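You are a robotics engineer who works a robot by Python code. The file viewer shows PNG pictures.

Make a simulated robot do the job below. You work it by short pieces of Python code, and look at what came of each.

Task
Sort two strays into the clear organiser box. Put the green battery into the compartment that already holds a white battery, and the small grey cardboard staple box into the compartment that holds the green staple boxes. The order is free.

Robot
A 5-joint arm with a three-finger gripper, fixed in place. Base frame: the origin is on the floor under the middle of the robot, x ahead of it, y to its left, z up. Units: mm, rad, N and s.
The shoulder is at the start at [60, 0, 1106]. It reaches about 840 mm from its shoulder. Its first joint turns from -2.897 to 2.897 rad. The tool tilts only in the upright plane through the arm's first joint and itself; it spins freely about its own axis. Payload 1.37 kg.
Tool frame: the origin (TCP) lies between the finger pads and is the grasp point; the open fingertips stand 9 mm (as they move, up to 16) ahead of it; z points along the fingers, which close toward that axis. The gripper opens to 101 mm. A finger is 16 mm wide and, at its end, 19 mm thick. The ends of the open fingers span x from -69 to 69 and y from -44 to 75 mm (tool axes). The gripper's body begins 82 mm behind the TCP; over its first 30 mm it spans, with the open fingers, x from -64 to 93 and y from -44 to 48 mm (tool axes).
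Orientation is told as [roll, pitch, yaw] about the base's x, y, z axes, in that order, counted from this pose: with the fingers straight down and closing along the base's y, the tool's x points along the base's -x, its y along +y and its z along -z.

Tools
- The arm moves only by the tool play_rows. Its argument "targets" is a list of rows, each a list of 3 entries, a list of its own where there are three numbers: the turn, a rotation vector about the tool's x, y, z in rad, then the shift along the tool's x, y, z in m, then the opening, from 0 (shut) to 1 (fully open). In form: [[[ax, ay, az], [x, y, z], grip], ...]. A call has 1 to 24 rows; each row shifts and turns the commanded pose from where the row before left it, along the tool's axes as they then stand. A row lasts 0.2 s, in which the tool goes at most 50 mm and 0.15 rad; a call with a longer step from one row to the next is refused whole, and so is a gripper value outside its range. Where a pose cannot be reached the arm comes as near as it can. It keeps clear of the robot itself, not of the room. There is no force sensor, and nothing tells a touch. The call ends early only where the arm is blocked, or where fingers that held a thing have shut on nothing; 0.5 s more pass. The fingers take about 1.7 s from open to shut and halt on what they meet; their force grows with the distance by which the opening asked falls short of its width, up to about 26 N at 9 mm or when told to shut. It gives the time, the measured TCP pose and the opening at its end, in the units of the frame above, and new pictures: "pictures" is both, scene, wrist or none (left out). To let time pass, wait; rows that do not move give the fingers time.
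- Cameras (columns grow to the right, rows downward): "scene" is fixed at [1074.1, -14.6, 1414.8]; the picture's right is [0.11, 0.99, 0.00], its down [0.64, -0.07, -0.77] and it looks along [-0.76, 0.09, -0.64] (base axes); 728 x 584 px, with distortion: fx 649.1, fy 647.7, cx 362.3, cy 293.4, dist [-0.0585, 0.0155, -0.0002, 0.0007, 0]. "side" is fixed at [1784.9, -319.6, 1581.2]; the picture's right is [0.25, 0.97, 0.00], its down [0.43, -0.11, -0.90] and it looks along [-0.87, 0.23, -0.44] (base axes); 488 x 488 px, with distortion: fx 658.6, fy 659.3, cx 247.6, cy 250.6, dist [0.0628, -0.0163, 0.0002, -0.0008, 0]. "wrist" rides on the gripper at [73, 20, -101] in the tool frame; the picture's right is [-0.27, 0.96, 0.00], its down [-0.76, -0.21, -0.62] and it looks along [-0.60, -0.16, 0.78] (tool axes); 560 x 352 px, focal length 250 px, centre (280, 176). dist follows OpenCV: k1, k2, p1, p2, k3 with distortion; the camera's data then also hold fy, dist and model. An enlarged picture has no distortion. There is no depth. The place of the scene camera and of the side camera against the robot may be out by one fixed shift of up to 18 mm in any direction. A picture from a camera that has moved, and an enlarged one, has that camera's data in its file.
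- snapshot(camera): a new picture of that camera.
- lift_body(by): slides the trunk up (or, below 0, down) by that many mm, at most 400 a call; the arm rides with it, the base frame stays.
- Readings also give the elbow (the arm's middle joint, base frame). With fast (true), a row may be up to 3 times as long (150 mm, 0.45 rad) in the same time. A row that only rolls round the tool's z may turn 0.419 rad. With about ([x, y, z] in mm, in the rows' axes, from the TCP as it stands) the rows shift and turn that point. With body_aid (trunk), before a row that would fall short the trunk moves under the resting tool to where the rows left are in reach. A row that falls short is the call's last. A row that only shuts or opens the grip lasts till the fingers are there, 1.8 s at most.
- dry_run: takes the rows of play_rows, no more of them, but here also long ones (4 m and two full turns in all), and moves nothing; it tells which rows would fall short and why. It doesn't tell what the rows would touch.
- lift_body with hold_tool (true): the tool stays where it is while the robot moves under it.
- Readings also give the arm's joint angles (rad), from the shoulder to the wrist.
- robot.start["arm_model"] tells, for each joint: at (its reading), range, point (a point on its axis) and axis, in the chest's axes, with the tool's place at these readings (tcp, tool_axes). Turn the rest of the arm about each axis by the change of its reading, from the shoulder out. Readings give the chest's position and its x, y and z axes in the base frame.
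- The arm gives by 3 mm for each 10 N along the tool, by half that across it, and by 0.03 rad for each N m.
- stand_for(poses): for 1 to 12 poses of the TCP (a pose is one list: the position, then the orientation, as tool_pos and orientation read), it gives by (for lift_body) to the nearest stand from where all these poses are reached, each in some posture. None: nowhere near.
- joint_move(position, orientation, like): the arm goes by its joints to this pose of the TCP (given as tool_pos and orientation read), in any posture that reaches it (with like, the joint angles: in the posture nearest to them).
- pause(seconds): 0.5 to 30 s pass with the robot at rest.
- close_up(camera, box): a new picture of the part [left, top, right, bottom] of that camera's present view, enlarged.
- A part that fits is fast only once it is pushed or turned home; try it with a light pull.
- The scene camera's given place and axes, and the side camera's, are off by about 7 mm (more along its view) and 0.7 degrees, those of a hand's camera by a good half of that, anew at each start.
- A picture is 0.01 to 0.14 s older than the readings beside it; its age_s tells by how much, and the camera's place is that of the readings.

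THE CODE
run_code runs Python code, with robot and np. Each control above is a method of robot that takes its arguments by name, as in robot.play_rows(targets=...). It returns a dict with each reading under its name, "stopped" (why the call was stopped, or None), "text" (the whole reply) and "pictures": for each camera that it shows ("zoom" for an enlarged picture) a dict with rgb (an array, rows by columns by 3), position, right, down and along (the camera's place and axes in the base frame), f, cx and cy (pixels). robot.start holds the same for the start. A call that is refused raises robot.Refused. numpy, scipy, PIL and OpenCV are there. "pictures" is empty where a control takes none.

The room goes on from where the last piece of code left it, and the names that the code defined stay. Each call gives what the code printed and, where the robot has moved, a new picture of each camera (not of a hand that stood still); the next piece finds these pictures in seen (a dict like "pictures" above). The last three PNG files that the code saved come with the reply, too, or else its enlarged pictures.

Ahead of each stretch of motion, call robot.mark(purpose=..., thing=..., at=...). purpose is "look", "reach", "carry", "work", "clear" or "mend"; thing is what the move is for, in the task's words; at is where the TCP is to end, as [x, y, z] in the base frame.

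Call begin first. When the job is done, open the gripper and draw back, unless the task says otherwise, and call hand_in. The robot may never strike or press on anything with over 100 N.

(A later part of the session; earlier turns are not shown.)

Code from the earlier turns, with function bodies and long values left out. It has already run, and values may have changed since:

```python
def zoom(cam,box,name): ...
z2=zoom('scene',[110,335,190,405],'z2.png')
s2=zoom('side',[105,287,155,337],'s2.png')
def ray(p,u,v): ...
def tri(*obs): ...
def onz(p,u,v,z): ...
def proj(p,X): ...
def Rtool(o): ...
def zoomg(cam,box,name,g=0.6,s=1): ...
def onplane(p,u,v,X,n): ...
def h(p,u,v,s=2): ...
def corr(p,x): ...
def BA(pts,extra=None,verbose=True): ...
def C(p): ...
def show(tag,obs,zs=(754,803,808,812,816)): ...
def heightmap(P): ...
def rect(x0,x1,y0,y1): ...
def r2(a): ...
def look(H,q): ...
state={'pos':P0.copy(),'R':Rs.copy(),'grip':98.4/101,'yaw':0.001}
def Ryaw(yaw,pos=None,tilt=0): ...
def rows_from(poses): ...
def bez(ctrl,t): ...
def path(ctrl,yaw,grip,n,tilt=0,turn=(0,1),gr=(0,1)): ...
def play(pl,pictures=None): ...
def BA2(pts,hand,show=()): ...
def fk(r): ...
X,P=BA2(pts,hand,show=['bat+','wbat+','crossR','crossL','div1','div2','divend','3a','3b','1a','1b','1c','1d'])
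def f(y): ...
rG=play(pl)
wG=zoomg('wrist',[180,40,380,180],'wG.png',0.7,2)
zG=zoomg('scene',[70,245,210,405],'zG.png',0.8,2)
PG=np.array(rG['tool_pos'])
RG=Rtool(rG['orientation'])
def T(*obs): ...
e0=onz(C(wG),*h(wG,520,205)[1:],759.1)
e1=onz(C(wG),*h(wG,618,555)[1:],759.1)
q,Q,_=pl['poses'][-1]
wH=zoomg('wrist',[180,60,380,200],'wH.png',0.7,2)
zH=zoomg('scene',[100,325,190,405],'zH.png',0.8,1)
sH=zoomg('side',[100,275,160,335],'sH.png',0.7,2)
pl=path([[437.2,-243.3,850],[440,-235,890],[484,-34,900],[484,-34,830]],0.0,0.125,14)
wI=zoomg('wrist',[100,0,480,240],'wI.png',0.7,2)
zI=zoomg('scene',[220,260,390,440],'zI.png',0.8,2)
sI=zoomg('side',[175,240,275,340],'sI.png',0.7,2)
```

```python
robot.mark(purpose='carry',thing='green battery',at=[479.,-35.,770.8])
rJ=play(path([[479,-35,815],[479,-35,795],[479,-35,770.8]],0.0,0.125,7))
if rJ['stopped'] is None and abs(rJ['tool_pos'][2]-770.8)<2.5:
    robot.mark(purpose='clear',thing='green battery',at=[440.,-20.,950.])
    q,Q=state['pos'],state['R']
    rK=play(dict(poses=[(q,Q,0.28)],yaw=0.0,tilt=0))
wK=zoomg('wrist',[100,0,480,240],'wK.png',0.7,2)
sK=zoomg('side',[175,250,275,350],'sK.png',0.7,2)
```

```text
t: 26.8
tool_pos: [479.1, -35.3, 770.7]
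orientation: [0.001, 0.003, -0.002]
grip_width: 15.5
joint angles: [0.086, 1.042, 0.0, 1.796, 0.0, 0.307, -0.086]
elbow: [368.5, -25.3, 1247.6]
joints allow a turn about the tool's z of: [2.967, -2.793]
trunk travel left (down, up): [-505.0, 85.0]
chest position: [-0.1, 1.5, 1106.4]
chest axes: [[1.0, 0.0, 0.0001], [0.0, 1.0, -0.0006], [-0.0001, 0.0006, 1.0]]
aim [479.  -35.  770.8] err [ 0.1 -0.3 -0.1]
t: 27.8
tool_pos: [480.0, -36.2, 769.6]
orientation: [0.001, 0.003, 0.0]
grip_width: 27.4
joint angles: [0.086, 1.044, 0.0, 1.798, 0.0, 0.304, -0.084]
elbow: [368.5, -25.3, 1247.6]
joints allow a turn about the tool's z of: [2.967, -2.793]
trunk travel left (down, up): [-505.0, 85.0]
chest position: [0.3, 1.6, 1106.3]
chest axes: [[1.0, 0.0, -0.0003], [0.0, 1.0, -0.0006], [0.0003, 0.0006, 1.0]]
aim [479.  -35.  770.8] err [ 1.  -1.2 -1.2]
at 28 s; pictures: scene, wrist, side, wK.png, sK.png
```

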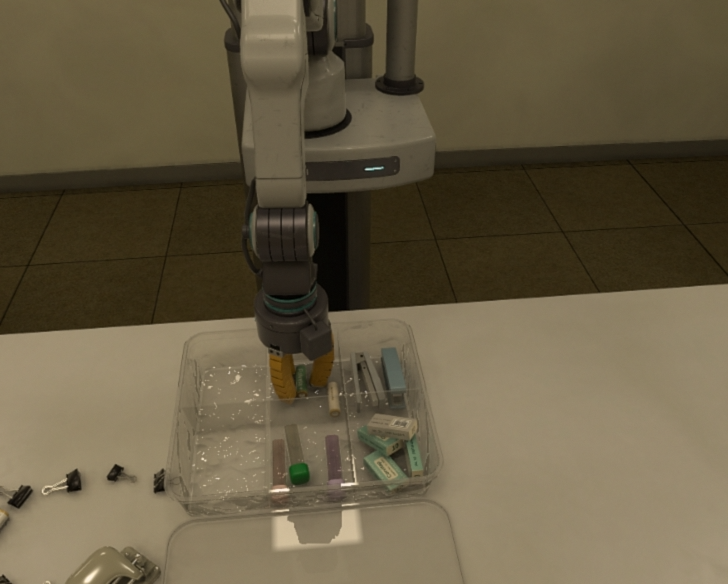

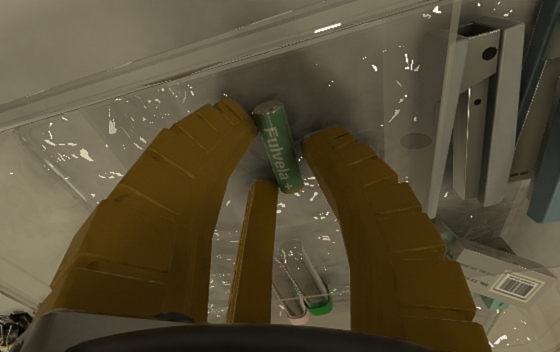

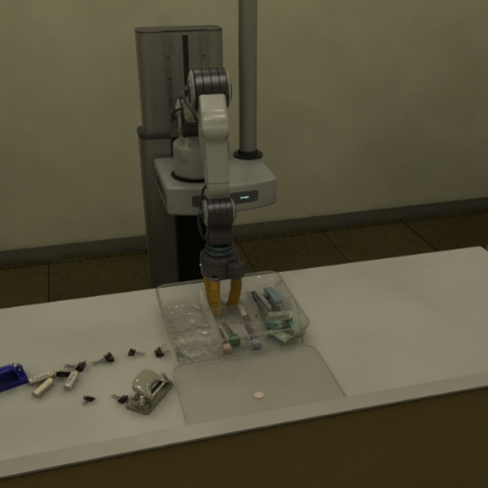

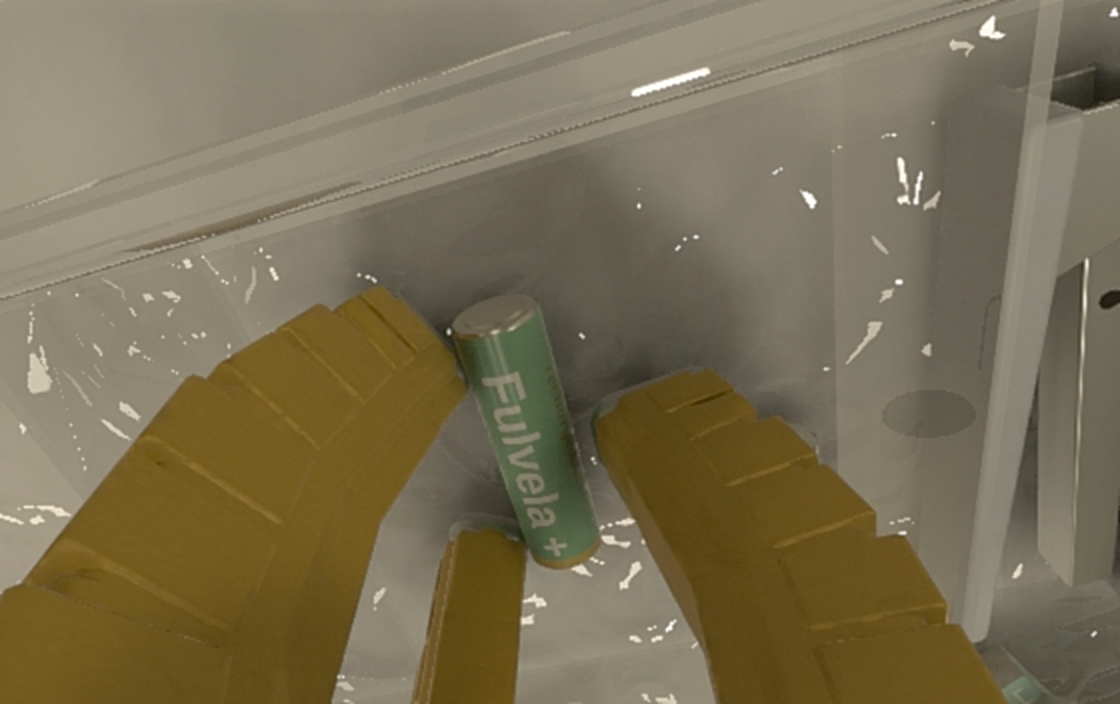

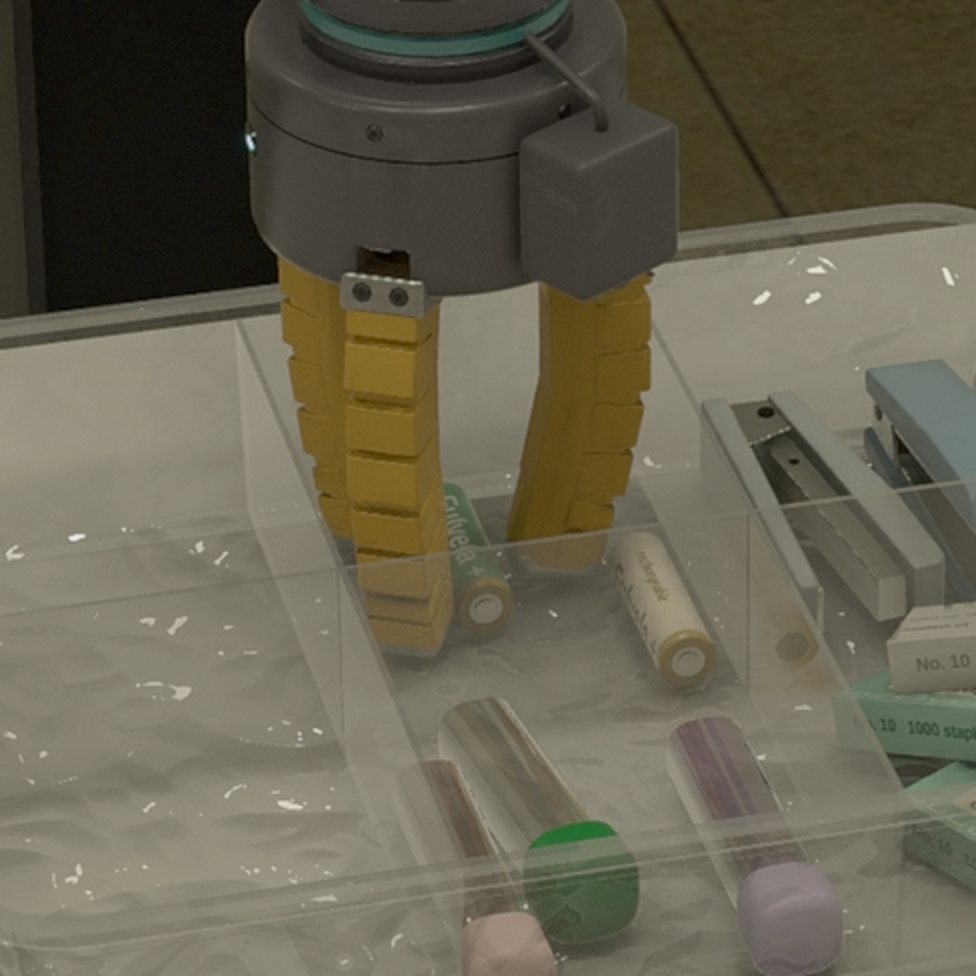

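```python
robot.mark(purpose='clear',thing='green battery',at=[430.,-35.,980.])
pl=path([[479,-35,860],[479,-35,900],[479,-35,940],[430,-35,980]],0.0,1.0,12,gr=(0.45,0.95))
print([(p[0].round().tolist(),round(p[2],2)) for p in pl['poses']])
rL=play(pl)
zL=zoomg('scene',[150,300,460,540],'zL.png',1.0,1);zL['cam']='scene'
sL=zoomg('side',[245,285,320,360],'sL.png',0.7,2);sL['cam']='side'
zM=zoomg('scene',[320,380,460,500],'zM.png',0.8,1);zM['cam']='scene'
```

```text
[([479.0, -35.0, 775.0], np.float64(0.28)), ([479.0, -35.0, 786.0], np.float64(0.28)), ([479.0, -35.0, 804.0], np.float64(0.28)), ([479.0, -35.0, 827.0], np.float64(0.28)), ([479.0, -35.0, 854.0], np.float64(0.28)), ([477.0, -35.0, 883.0], np.float64(0.35)), ([473.0, -35.0, 911.0], np.float64(0.47)), ([465.0, -35.0, 937.0], np.float64(0.59)), ([453.0, -35.0, 957.0], np.float64(0.71)), ([441.0, -35.0, 970.0], np.float64(0.83)), ([433.0, -35.0, 978.0], np.float64(0.95)), ([430.0, -35.0, 980.0], np.float64(1.0))]
t: 30.8
tool_pos: [430.0, -37.0, 980.6]
orientation: [-0.002, -0.004, 0.001]
grip_width: 98.7
joint angles: [0.098, 0.443, 0.0, 2.007, 0.0, 0.688, -0.098]
elbow: [235.2, -17.7, 1397.0]
joints allow a turn about the tool's z of: [2.967, -2.793]
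trunk travel left (down, up): [-505.0, 85.0]
chest position: [-0.1, 1.6, 1106.3]
chest axes: [[1.0, 0.0, 0.0001], [0.0, 1.0, -0.0006], [-0.0001, 0.0006, 1.0]]
aim [430. -35. 980.] err [ 0.  -2.   0.6]
at 31 s; pictures: scene, wrist, side, zL.png, sL.png, zM.png
```

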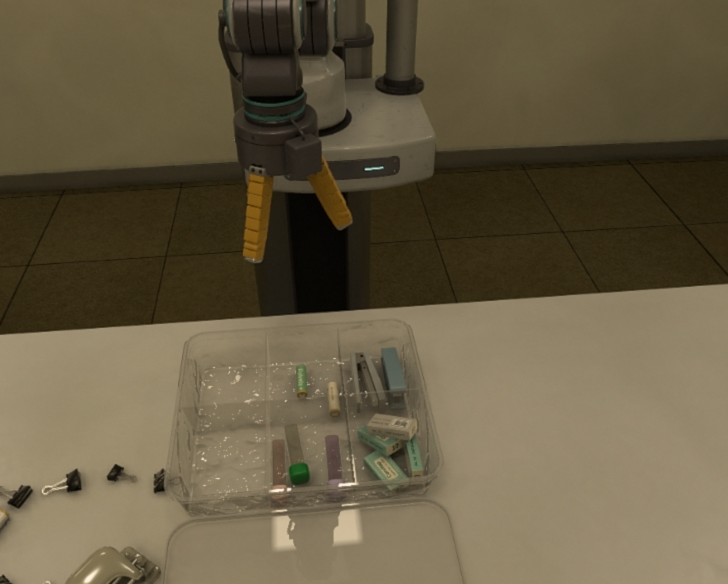

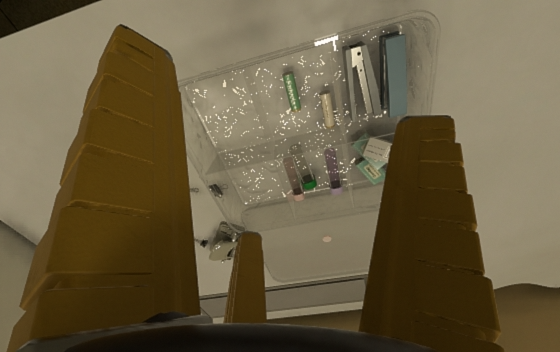

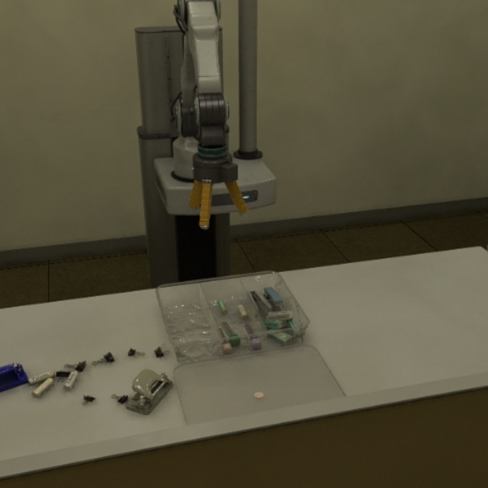

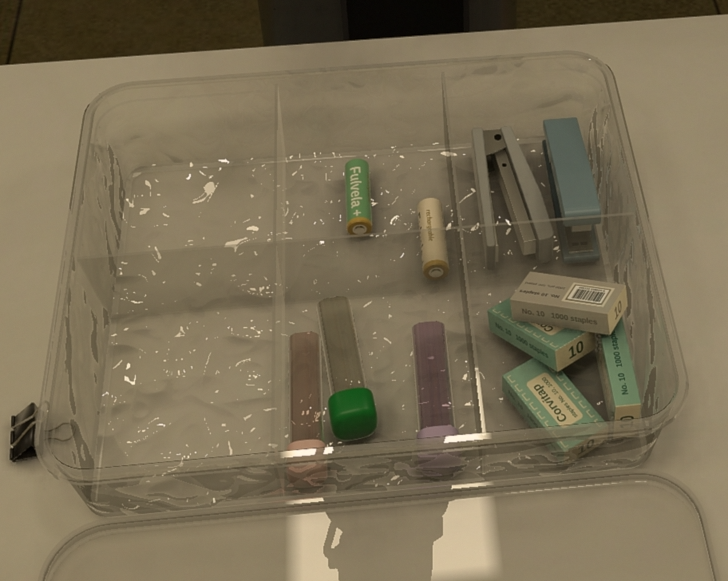

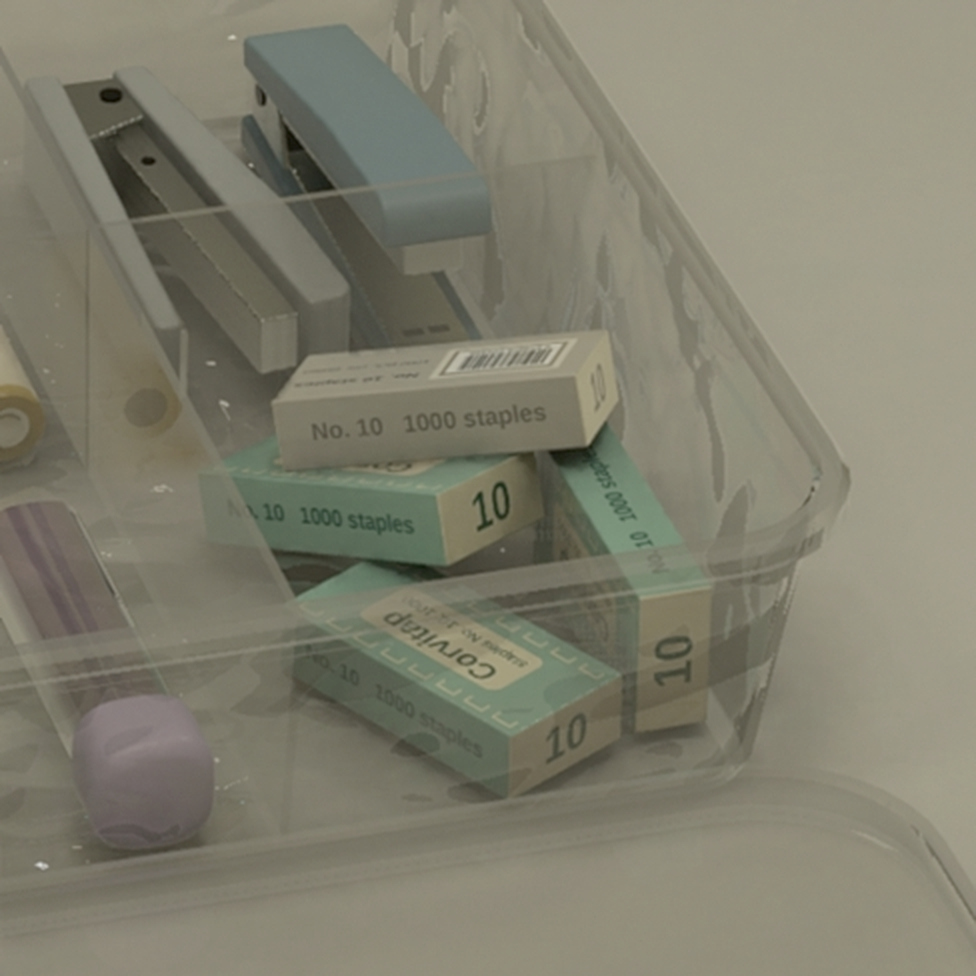

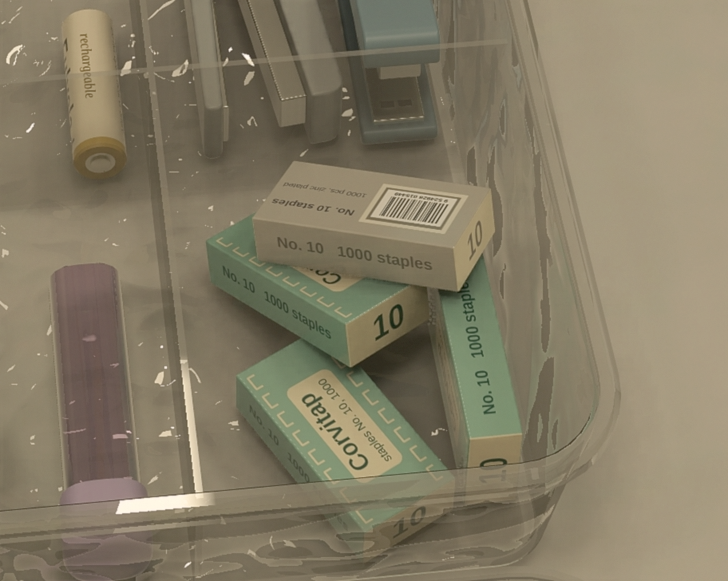

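```python
for k,a,b in [('A',(295,162),(305,354)),('B',(253,217),(274,401)),('C',(454,248),(576,375)),('D',(491,188),(607,331)),('Cb',(458,291),(588,447)),('1a',(206,241),(199,474)),('1d',(346,324),(441,491)),('1db',(350,367),(446,566))]:
    print(k,T((zM,*a),h(sL,*b)),P[k].round(1) if k[0]=='1' else '')
print('divider top',P['crossR'].round(1),P['divend'].round(1))
```

```text
A (array([558.8,  58.6, 782. ]), [0.8, 0.8]) 
B (array([580.1,  45.8, 787.8]), [0.1, 0.1]) 
C (array([604.3,  92. , 800.2]), [0.2, 0.2]) 
D (array([581.4, 105.5, 793. ]), [0.2, 0.2]) 
Cb (array([608. ,  93.2, 787.8]), [0.0, 0.0]) 
1a (array([572.6,  34.8, 770.1]), [0.1, 0.1]) [572.9  36.8 775. ]
1d (array([615.2,  64.6, 788.3]), [0.0, 0.0]) [615.6  66.5 788.4]
1db (array([617.7,  65.4, 774.6]), [0.3, 0.3]) [617.8  65.9 774.6]
divider top [543.5  23.1 804.3] [544.2 114.5 804.5]
at 31 s; pictures: none, as the robot has not moved
```

Request:
hand_in()

```text
Handed in.
```

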